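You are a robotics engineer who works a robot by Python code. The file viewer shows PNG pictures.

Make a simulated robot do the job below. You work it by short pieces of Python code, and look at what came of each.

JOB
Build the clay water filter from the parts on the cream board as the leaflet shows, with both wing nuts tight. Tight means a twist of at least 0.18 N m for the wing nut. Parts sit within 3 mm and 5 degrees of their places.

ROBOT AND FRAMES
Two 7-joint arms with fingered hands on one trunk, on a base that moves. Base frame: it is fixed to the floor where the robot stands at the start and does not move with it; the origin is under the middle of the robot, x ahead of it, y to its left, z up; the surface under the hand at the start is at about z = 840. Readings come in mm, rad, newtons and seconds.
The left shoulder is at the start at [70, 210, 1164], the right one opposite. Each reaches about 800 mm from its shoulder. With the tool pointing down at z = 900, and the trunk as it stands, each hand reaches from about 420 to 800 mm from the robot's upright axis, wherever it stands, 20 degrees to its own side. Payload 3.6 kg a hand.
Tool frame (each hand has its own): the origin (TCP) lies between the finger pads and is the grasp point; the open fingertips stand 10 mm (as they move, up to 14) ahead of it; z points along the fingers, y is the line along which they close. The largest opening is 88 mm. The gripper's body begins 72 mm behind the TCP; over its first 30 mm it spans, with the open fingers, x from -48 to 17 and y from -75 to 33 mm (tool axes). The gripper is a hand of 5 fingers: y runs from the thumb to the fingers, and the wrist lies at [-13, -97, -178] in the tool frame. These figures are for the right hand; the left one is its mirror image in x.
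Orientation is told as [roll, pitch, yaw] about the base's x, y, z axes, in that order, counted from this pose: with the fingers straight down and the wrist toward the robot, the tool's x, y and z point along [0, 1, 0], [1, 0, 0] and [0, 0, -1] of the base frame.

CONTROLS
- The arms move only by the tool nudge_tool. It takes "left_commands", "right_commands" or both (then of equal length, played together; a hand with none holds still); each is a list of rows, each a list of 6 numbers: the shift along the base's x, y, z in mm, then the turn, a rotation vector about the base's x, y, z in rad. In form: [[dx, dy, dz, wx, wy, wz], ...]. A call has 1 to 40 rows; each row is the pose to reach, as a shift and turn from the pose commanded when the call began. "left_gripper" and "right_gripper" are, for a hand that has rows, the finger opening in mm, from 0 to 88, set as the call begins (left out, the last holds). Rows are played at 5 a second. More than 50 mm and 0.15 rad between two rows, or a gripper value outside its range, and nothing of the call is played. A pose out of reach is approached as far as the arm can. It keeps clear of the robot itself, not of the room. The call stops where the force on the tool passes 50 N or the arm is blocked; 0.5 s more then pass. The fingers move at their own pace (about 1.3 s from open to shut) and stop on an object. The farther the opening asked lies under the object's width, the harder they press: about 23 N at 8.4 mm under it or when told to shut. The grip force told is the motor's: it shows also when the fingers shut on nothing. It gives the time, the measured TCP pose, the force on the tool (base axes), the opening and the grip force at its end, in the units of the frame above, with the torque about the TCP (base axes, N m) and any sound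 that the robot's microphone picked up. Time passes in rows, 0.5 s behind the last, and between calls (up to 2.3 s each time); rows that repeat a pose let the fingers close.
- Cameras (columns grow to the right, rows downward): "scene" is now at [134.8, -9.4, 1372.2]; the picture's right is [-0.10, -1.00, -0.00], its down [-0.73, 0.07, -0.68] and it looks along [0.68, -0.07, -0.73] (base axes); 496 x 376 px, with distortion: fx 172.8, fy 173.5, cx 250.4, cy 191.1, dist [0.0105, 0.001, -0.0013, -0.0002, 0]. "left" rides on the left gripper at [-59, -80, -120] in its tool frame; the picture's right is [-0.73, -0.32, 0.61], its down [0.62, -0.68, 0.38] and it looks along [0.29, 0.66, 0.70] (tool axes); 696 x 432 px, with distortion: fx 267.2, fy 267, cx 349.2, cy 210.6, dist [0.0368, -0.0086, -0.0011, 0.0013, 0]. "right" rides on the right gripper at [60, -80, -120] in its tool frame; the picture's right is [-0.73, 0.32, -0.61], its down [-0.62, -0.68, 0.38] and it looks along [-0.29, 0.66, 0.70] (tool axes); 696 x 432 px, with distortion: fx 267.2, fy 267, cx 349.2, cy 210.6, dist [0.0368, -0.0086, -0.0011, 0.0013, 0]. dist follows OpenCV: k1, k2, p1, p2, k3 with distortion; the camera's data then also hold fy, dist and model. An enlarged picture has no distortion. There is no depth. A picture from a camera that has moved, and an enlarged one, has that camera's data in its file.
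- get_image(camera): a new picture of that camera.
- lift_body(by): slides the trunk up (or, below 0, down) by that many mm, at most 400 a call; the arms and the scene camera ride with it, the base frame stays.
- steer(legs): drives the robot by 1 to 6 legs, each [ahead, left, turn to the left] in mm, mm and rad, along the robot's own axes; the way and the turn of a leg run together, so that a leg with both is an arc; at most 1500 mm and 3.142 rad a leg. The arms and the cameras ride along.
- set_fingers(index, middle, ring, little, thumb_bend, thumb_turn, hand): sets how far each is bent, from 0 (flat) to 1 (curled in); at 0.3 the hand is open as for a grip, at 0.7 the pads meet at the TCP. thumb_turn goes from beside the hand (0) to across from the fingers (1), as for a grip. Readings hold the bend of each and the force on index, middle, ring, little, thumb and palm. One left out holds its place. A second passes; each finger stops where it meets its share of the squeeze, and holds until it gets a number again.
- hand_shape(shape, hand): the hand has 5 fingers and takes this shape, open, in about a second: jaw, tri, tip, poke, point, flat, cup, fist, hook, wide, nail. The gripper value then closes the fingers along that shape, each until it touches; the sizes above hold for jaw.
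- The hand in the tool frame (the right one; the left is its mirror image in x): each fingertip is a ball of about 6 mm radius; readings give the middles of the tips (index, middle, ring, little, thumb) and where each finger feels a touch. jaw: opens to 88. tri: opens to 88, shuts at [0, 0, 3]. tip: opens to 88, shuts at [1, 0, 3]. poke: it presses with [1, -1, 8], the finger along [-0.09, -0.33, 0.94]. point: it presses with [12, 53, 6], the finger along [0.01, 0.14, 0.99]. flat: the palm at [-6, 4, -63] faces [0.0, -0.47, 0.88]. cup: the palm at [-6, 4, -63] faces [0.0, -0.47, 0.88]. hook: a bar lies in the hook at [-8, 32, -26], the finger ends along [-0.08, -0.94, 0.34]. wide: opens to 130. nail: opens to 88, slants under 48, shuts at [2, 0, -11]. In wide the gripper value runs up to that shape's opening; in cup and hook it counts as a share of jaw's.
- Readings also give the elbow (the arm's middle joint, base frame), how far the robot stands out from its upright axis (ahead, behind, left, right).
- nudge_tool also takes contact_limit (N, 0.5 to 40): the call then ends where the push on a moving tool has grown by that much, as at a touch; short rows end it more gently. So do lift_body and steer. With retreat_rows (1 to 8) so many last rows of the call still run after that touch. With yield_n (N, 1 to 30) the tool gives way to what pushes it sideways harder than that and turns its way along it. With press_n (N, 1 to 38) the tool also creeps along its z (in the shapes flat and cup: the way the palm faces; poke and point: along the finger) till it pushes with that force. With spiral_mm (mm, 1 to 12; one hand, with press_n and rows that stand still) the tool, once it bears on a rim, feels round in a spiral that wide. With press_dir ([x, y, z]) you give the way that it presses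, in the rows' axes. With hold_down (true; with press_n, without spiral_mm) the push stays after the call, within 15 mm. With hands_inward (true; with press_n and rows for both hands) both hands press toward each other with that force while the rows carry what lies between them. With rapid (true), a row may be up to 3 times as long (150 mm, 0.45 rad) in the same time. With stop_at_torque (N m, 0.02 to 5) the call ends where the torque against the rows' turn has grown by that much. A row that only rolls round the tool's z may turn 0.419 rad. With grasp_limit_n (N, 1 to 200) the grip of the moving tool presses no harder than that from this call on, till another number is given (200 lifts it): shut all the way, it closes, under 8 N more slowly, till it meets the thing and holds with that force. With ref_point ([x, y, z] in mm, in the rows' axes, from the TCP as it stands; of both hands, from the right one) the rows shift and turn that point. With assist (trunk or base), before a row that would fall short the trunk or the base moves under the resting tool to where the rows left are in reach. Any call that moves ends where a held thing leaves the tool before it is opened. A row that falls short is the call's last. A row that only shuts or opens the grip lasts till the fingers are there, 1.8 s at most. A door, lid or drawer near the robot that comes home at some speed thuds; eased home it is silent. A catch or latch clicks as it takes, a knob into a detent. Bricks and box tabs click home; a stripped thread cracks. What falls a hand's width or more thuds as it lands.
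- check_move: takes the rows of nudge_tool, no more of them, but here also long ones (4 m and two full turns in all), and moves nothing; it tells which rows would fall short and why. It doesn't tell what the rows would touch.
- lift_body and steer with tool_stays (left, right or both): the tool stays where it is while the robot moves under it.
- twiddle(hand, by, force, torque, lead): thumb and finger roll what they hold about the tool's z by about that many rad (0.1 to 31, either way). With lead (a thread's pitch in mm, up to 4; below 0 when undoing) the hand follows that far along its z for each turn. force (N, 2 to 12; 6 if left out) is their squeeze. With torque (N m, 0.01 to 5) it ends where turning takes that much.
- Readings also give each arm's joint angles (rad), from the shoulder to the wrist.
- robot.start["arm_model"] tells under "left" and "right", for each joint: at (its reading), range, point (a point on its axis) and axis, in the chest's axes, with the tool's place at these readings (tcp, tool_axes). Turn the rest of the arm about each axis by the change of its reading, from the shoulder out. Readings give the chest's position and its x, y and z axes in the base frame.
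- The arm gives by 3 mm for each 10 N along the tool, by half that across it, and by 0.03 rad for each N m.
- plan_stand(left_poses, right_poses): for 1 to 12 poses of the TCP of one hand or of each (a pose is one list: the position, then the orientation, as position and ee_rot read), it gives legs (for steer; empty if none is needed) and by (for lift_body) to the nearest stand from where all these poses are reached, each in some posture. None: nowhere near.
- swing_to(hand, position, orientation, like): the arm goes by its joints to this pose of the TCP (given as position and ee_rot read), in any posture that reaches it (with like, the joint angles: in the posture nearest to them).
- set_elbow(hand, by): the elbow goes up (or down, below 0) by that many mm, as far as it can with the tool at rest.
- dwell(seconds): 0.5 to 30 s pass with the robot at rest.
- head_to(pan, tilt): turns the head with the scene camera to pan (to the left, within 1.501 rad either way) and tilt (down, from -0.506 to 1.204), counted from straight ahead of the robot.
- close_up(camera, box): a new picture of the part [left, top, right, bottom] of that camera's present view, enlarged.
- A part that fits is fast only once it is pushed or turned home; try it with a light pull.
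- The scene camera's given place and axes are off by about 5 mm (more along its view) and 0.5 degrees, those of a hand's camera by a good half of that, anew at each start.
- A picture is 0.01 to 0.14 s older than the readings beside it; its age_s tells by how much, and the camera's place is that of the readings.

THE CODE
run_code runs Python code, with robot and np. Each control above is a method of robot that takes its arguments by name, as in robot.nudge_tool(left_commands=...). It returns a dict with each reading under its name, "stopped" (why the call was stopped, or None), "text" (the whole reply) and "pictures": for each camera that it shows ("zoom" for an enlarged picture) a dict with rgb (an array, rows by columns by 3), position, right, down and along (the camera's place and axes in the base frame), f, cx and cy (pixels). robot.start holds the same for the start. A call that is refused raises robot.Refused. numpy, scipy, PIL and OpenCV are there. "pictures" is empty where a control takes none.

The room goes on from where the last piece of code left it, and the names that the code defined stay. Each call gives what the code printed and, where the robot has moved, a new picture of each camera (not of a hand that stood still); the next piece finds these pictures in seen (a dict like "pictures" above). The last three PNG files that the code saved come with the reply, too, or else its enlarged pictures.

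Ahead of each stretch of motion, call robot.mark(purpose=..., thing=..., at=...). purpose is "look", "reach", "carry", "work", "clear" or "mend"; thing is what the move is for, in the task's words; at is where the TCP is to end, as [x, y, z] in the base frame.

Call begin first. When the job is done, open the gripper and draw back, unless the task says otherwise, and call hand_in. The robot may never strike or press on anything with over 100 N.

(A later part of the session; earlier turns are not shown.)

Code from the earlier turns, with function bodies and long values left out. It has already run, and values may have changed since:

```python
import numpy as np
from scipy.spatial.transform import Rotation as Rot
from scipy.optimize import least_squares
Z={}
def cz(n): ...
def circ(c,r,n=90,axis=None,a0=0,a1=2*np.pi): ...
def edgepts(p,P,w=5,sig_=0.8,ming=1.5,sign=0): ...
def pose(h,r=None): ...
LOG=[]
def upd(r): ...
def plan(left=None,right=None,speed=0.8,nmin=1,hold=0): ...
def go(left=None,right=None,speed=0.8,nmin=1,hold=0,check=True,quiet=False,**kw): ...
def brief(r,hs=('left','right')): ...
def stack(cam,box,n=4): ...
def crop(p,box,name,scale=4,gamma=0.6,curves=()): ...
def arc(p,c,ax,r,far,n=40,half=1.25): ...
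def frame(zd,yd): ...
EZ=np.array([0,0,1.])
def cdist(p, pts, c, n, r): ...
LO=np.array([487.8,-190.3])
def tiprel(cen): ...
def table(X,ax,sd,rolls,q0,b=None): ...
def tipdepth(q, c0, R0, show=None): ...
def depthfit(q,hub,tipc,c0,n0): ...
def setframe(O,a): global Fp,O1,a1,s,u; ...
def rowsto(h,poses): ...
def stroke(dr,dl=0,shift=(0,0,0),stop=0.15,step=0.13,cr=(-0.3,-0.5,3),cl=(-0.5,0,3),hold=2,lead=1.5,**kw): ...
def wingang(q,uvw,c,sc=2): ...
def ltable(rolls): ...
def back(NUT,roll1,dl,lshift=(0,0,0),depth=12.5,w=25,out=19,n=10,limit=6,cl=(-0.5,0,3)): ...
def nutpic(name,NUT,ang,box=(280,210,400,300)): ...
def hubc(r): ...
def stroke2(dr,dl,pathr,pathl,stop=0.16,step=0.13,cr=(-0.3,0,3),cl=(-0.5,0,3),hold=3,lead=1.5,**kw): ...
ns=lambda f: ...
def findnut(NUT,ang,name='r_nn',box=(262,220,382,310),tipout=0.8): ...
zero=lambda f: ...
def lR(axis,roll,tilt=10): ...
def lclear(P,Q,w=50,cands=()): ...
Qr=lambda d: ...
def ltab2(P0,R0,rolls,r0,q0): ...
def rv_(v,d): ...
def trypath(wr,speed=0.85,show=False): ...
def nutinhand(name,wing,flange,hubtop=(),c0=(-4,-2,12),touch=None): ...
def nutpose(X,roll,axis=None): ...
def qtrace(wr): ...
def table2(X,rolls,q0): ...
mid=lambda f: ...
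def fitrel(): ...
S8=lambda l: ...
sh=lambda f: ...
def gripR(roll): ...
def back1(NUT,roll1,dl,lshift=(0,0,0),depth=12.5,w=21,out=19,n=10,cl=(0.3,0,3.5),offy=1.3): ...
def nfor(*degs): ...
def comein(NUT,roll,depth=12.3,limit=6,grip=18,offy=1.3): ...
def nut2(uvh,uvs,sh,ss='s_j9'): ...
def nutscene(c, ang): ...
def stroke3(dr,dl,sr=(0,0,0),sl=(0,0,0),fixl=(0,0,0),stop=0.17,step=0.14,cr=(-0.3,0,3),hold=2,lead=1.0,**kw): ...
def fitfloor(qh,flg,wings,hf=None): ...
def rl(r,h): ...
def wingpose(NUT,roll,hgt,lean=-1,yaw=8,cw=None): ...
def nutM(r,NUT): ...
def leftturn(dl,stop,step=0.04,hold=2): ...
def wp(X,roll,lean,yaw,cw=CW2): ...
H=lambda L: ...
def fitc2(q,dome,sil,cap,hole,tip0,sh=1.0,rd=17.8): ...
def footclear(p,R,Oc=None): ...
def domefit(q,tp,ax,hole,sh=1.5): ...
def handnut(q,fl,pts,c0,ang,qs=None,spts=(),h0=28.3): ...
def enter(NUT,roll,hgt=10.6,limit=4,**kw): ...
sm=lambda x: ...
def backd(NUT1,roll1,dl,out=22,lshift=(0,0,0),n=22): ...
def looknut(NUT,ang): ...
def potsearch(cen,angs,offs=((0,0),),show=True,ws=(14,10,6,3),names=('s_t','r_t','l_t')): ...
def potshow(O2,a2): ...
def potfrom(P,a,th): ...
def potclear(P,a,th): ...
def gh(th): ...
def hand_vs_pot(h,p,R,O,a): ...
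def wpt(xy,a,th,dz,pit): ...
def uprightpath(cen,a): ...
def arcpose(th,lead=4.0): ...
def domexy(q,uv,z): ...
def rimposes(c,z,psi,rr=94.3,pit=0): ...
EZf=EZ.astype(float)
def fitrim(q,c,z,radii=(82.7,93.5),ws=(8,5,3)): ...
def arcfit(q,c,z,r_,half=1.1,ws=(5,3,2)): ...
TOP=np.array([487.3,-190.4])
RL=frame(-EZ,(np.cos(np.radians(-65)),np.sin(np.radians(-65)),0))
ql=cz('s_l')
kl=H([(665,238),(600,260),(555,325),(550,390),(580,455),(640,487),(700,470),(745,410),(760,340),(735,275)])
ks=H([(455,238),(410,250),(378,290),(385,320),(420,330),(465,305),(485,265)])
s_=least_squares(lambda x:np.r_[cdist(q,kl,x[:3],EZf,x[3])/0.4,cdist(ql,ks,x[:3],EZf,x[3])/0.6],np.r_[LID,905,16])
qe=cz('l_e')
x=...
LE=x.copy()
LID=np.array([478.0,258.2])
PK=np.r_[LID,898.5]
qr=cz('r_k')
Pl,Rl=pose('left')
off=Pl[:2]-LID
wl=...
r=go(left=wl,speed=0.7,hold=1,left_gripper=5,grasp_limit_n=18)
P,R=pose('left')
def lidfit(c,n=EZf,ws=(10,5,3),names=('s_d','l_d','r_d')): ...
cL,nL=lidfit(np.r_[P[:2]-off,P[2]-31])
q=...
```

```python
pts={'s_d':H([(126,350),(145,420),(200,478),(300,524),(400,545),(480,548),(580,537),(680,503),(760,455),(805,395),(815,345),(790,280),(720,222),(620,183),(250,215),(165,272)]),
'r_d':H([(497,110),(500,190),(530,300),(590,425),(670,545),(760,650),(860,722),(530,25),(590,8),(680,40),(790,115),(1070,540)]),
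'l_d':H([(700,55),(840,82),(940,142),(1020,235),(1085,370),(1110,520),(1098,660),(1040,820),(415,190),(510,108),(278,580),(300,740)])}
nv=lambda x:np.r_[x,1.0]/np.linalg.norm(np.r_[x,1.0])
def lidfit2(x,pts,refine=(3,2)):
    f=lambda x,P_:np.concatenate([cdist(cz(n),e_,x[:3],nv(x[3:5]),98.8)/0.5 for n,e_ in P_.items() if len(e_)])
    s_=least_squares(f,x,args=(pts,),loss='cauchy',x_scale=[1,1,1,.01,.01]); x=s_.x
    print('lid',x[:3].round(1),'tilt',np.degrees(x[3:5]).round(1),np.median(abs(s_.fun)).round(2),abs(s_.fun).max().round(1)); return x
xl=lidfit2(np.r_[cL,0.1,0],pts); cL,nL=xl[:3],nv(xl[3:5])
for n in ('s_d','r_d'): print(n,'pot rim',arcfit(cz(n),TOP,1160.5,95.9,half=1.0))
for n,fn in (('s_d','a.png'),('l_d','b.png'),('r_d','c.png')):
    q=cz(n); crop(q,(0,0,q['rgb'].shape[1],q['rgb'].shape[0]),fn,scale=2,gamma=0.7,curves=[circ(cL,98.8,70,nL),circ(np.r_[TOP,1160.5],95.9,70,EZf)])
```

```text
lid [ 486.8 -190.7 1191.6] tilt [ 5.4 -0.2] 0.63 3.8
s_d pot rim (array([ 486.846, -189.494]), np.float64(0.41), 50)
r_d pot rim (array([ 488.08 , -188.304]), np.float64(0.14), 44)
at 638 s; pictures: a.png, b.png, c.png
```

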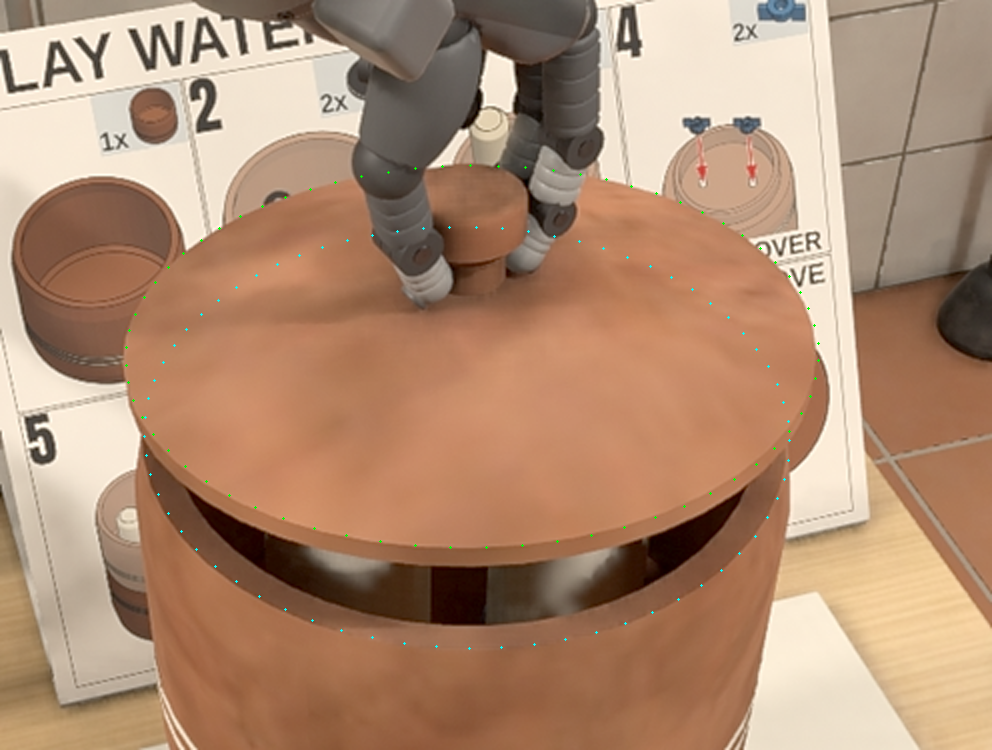

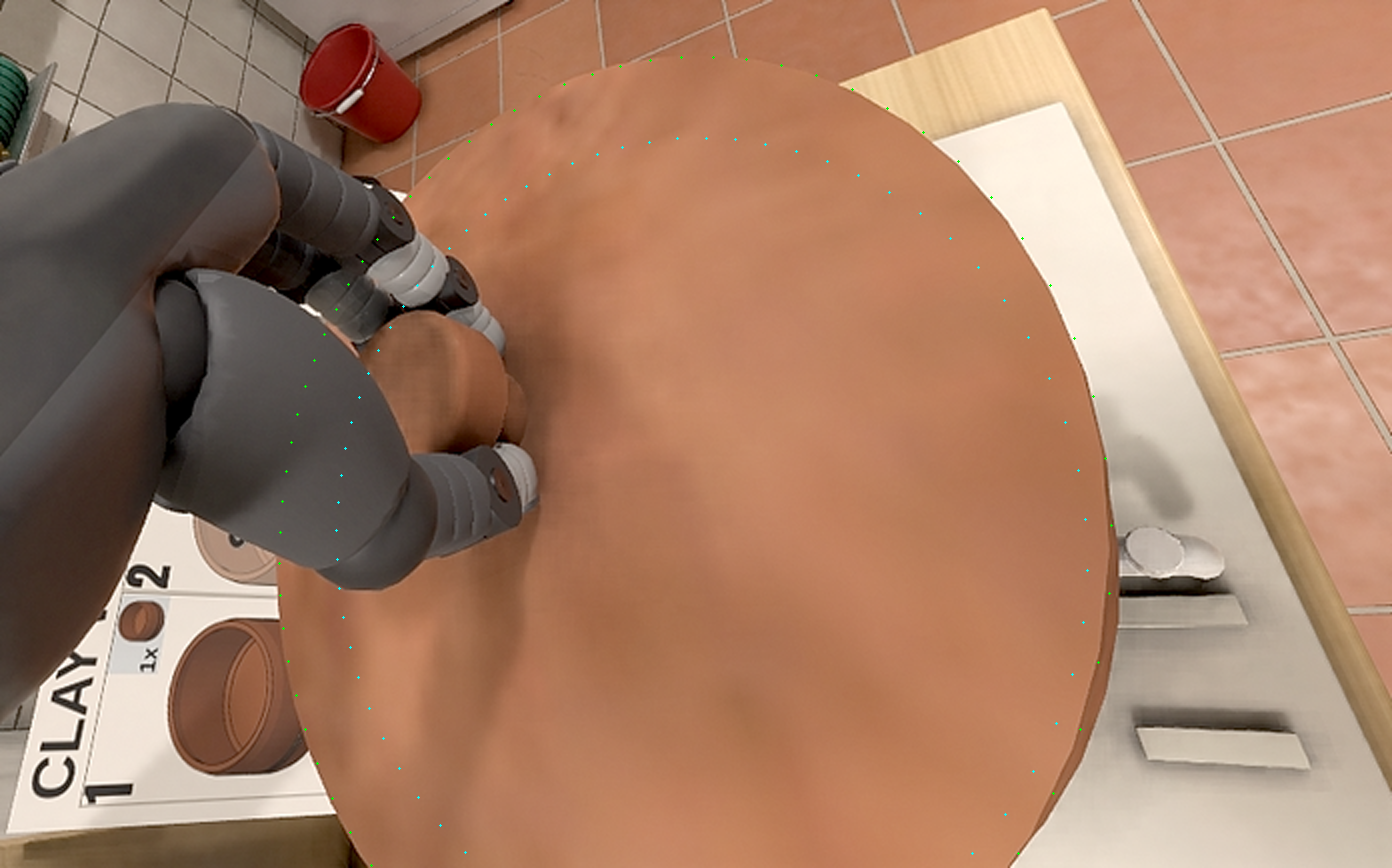

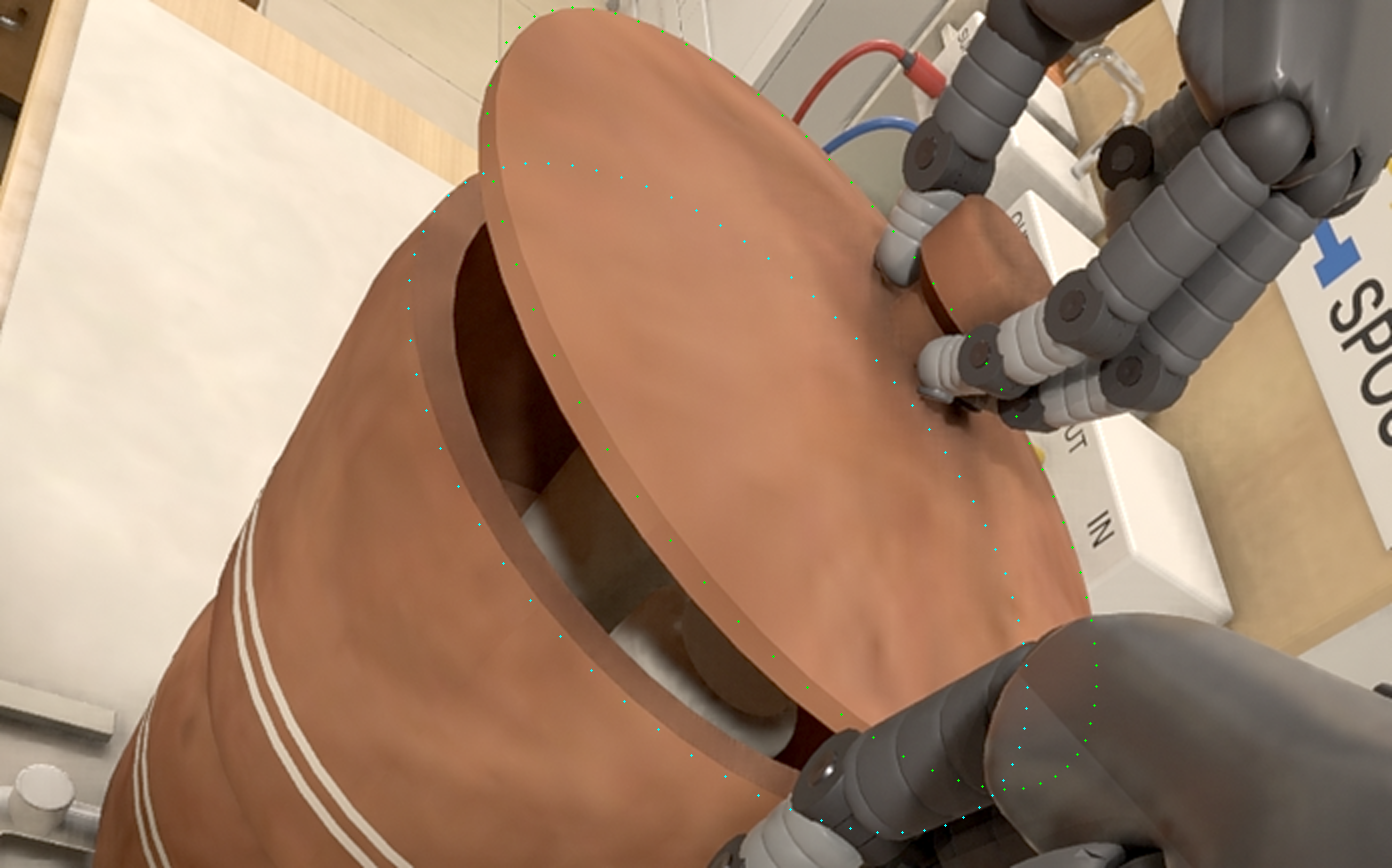

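```python
P,R=pose('left'); Qv=np.cross(nL,EZf); Qv*=np.arcsin(np.linalg.norm(Qv))/np.linalg.norm(Qv); d=np.r_[np.array([487.2,-189.5])-cL[:2],0]
rows=[]
for f,z_ in ((0.3,1),(0.7,3),(1,6),(1,9),(1,12),(1,15),(1,18),(1,21),(1,23),(1,25),(1,27),(1,29)):
    Q=Rot.from_rotvec(Qv*f).as_matrix(); rows.append(list(cL+Q@(P-cL)-P+d*f-z_*EZf)+list(Qv*f))
print(np.round(rows[2],3))
robot.mark(purpose='carry',thing='lid',at=[round(float(v)) for v in P+rows[9][:3]])
r=upd(robot.nudge_tool(left_commands=rows,contact_limit=4.5)); brief(r,['left'])
Z['s_d']=stack('scene',(222,135,298,200),4); Z['l_d']=stack('left',(260,120,620,432),2); Z['r_d']=stack('right',(230,0,450,200),3)
c_=np.r_[487.2,-189.5,1167]
for n,fn in (('s_d','a.png'),('l_d','b.png'),('r_d','c.png')):
    q=cz(n); crop(q,(0,0,q['rgb'].shape[1],q['rgb'].shape[0]),fn,scale=2,gamma=0.7,curves=[circ(c_,98.8,70,EZf)])
```

```text
[-2.193  1.247 -6.056 -0.003 -0.094  0.   ]
STOPPED: stopped in row 12 (left hand): the force on the tool changed by as much as was asked; the commanded pose now lies on the row's line, as far along as the tool got
left pos [485.6, -189.7, 1193.5] rpy [  4.9  -1.9 -65.3] F [0.3, -0.4, -3.4] M [0.02, 0.02, 0.01] w 17.8 g 18.0 ff [12.7, 11.7, 0.0, 0.1, 20.5, 0.0]
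  | left_touch: [[-7.1, 14.3, -0.7], [6.1, 11.6, 2.0], -, -, [0.5, -15.9, -3.5]]
at 642 s; pictures: scene, left, a.png, b.png, c.png
```

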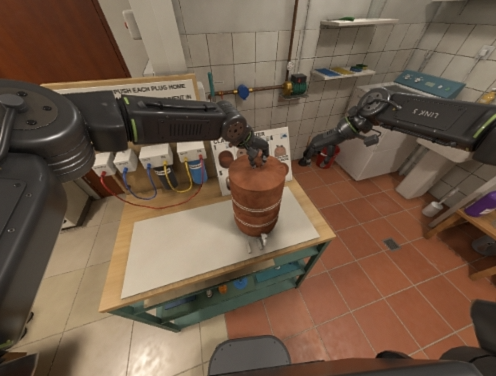

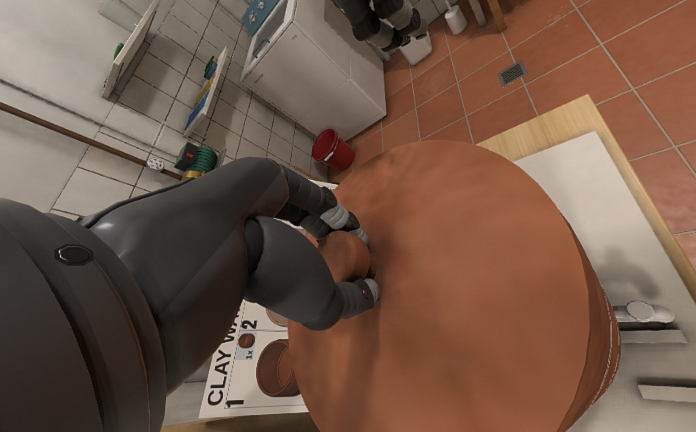

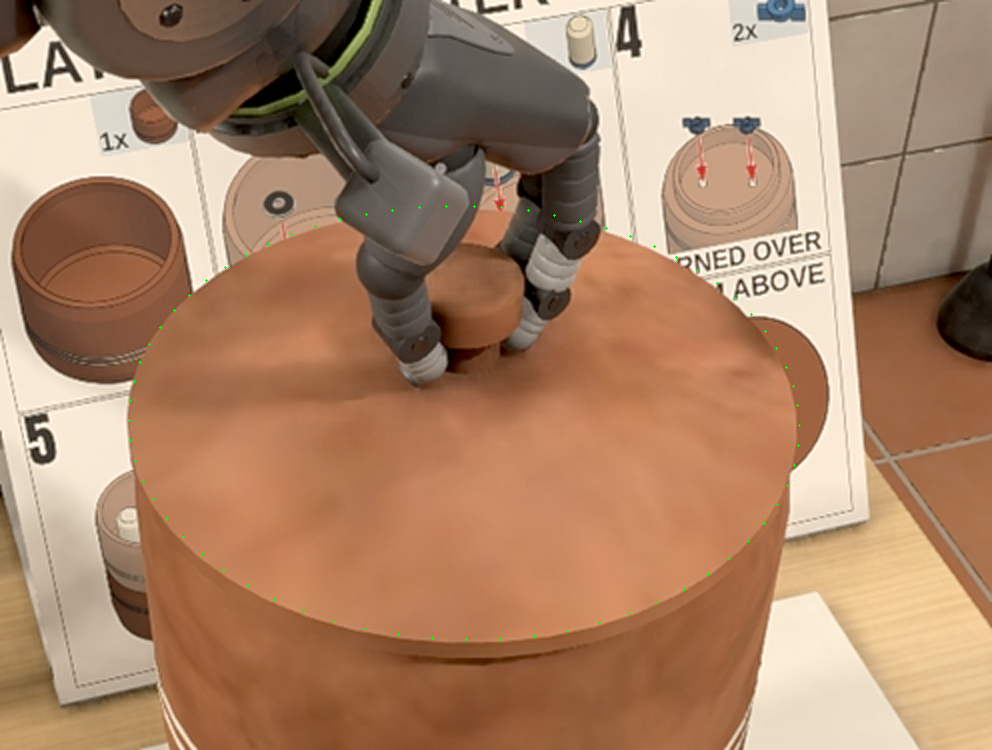

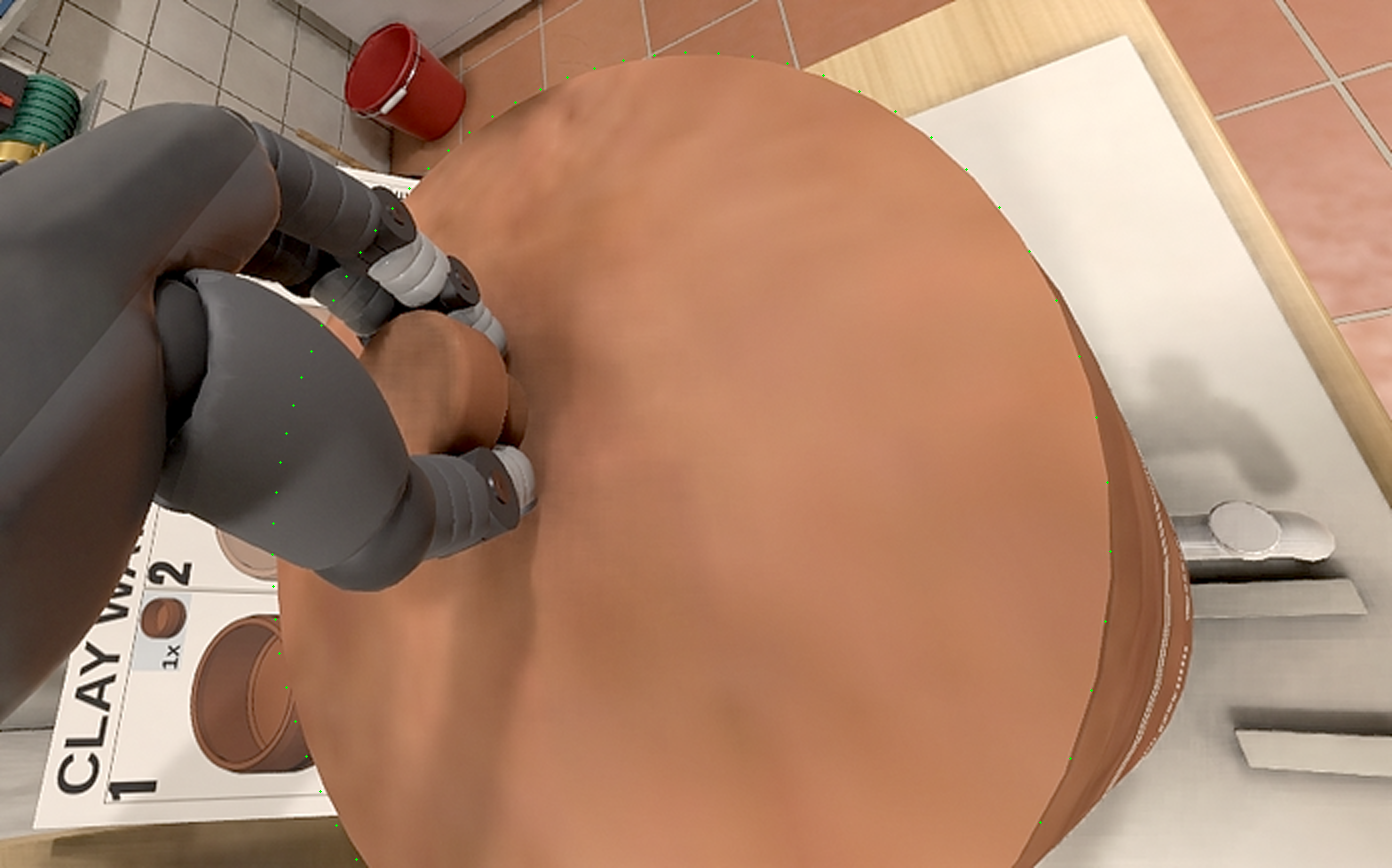

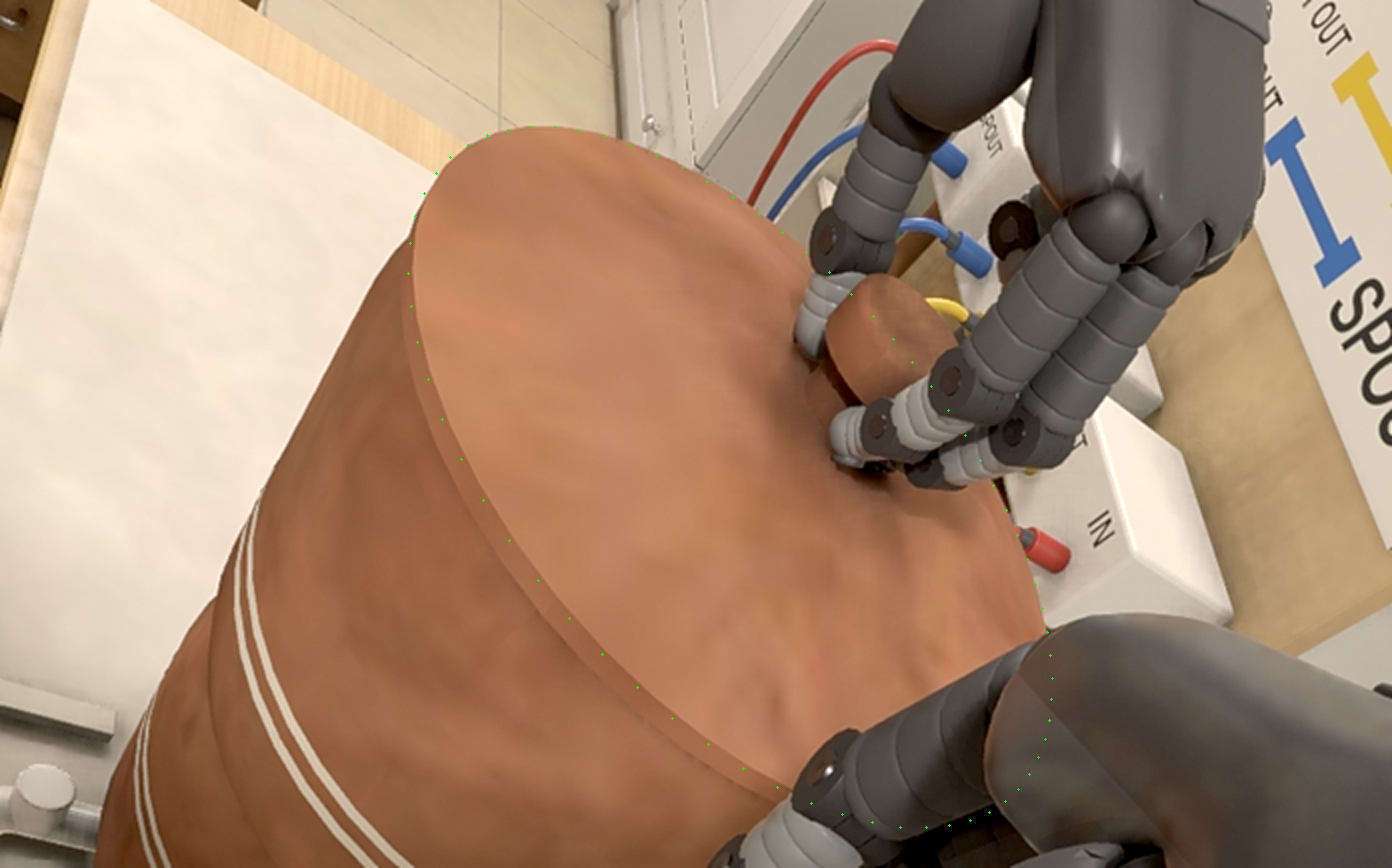

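```python
P,R=pose('left'); Pr,Rr=pose('right')
PE=np.array([400,40,1235.])
robot.mark(purpose='clear',thing='lid',at=[round(float(v)) for v in PE])
r=upd(robot.nudge_tool(left_commands=[[0,0,z_,0,0,0] for z_ in (-1.2,-1.2,-1.2,0,6,20,38)],left_gripper=54)); brief(r,['left'])
P,R=pose('left')
cl=plan([(P+[-10,40,14],R),(PE,frame(-EZ,(np.cos(np.radians(-45)),np.sin(np.radians(-45)),0)))],None,0.8)['left_commands']
cr=plan(None,[(Pr+[-40,-25,15],Rr)],0.3)['right_commands']; cr+=[cr[-1]]*(len(cl)-len(cr))
t=robot.check_move(left_commands=cl,right_commands=cr)['text'].split('\n')[0]; assert 'every row is in reach' in t and 'fall' not in t,t
r=upd(robot.nudge_tool(left_commands=cl,right_commands=cr,left_gripper=70,right_gripper=70)); brief(r)
Z['s_f']=stack('scene',(205,140,310,265),4); Z['s_d']=stack('scene',(222,135,298,200),4); Z['r_d']=stack('right',(170,0,470,290),3); Z['l_d']=stack('left',(200,0,600,300),3)
c_=np.r_[487.2,-189.5,1166.7]
for n,fn in (('s_f','a.png'),('l_d','b.png'),('r_d','c.png')):
    q=cz(n); crop(q,(0,0,q['rgb'].shape[1],q['rgb'].shape[0]),fn,scale=2,gamma=0.7,curves=[circ(c_,98.8,70,EZf),circ(np.r_[LO,1021],94,50,EZf)])
```

```text
left pos [484.6, -187.4, 1233.0] rpy [  4.9  -1.9 -65.3] F [0.0, 0.0, -0.2] M [-0.01, 0.01, -0.02] w 53.0 g 0.1 ff [0.0, 0.0, 0.1, 0.0, 0.1, 0.0]
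left pos [401.5, 37.2, 1234.3] rpy [ -0.1  -0.5 -44.9] F [-0.7, -0.3, -0.1] M [0.02, -0.02, -0.02] w 66.6 g 0.1 ff [0.0, 0.0, 0.1, 0.0, 0.1, 0.0]
right pos [381.2, -392.1, 1214.4] rpy [-0.1 -0.1 60. ] F [0.6, 0.4, 0.5] M [0.01, 0.01, -0.01] w 71.3 g 0.0 ff [0.0, 0.1, 0.0, 0.0, 0.0, 0.1]
at 647 s; pictures: scene, right, left, a.png, b.png, c.png
```

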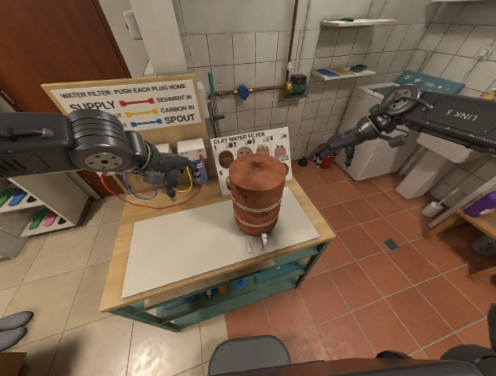

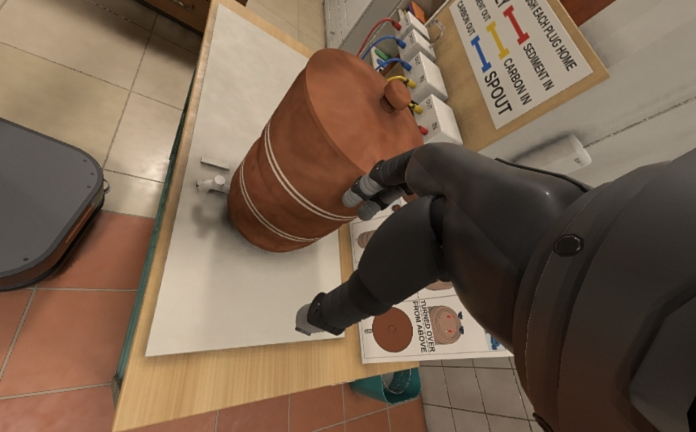

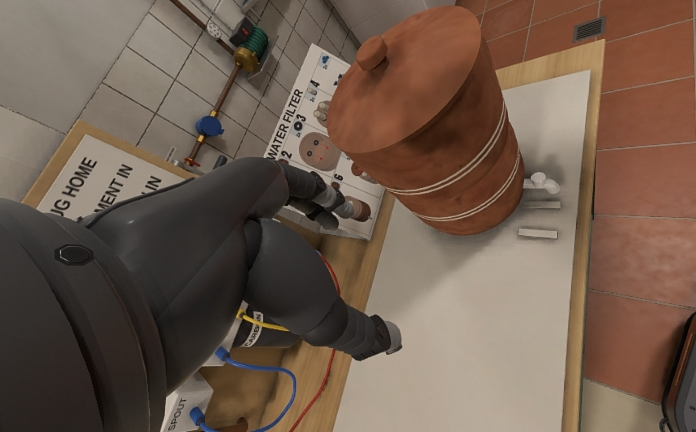

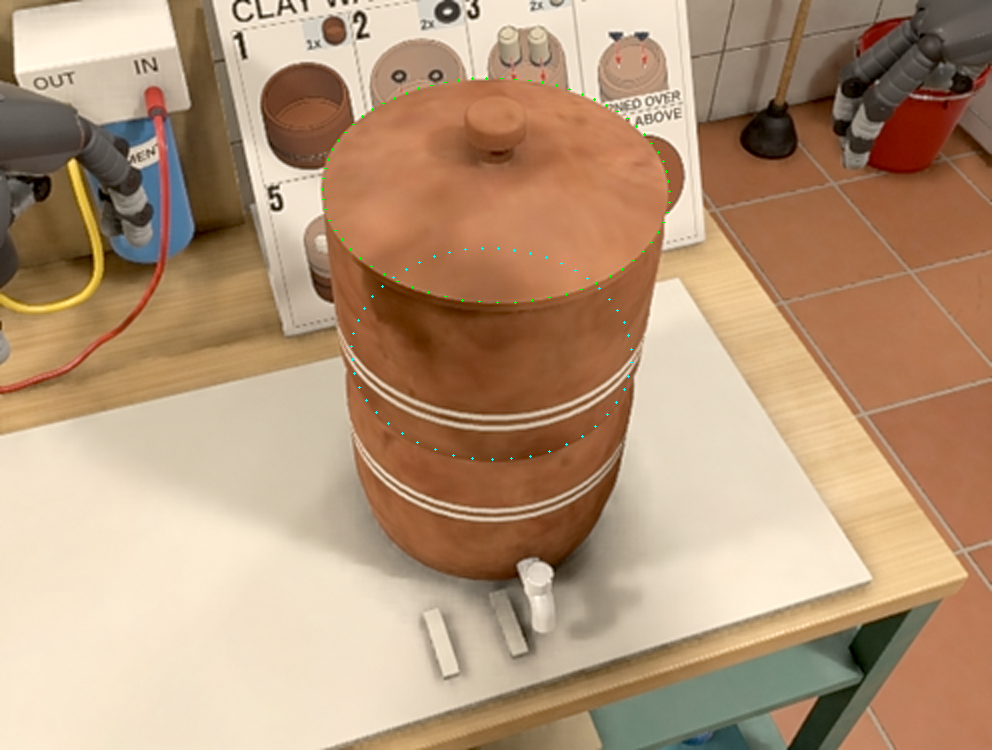

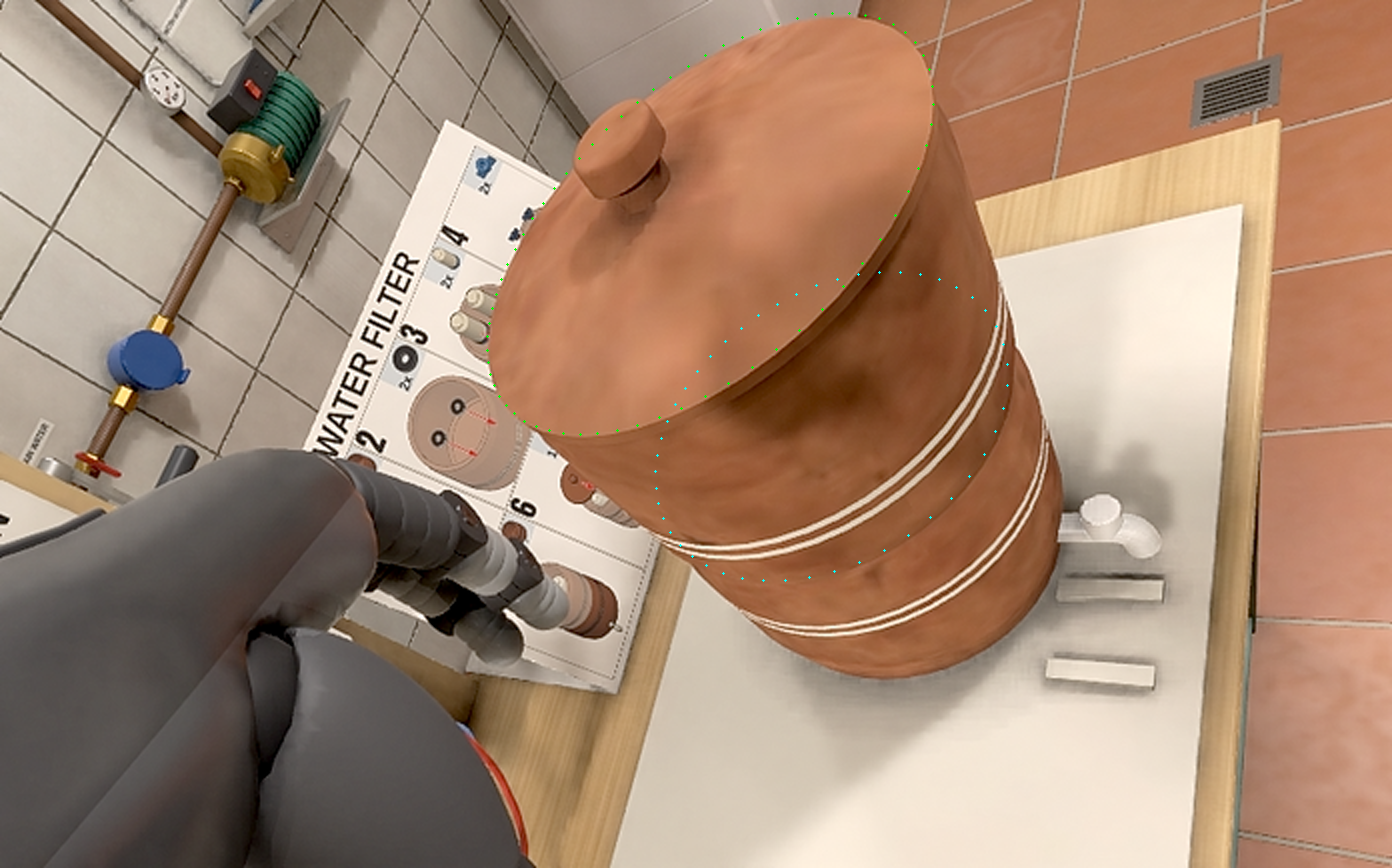

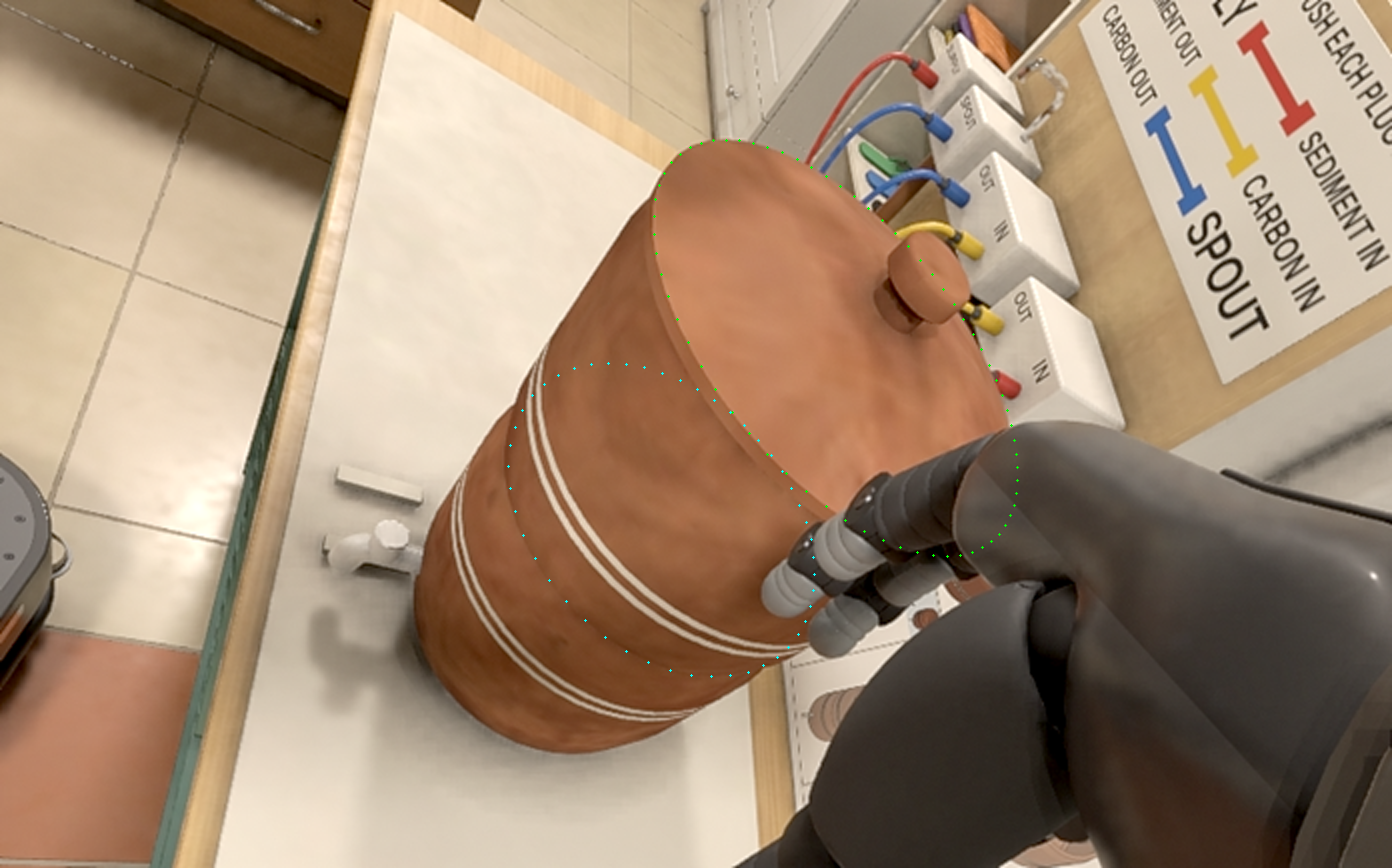

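```python
x=np.r_[c_,0,0]
for w in (4,3,2):
    P_={n:edgepts(cz(n),circ(x[:3],98.8,100,nv(x[3:5])),w,ming=1.5) for n in ('s_d','l_d','r_d')}
    x=lidfit2(x,P_)
print('offset to lower pot',(x[:2]-LO).round(1))
print([(l['time'],l.get('heard')) for l in LOG if l.get('heard')])
print('largest tool force read',max(np.linalg.norm(l[h+'_contact_force']) for l in LOG for h in ('left','right') if h+'_contact_force' in l).round(1))
```

```text
lid [ 487.2 -189.5 1166.7] tilt [0. 0.] 1.29 6.1
lid [ 487.2 -188.6 1166.1] tilt [ 0.  -0.1] 0.22 4.8
lid [ 487.2 -188.7 1166. ] tilt [ 0.  -0.1] 0.27 2.8
offset to lower pot [-0.6  1.6]
[(17.0, 'thud')]
largest tool force read 23.1
at 647 s; pictures: none, as the robot has not moved
```

Request:
hand_in()

```text
Handed in.
```

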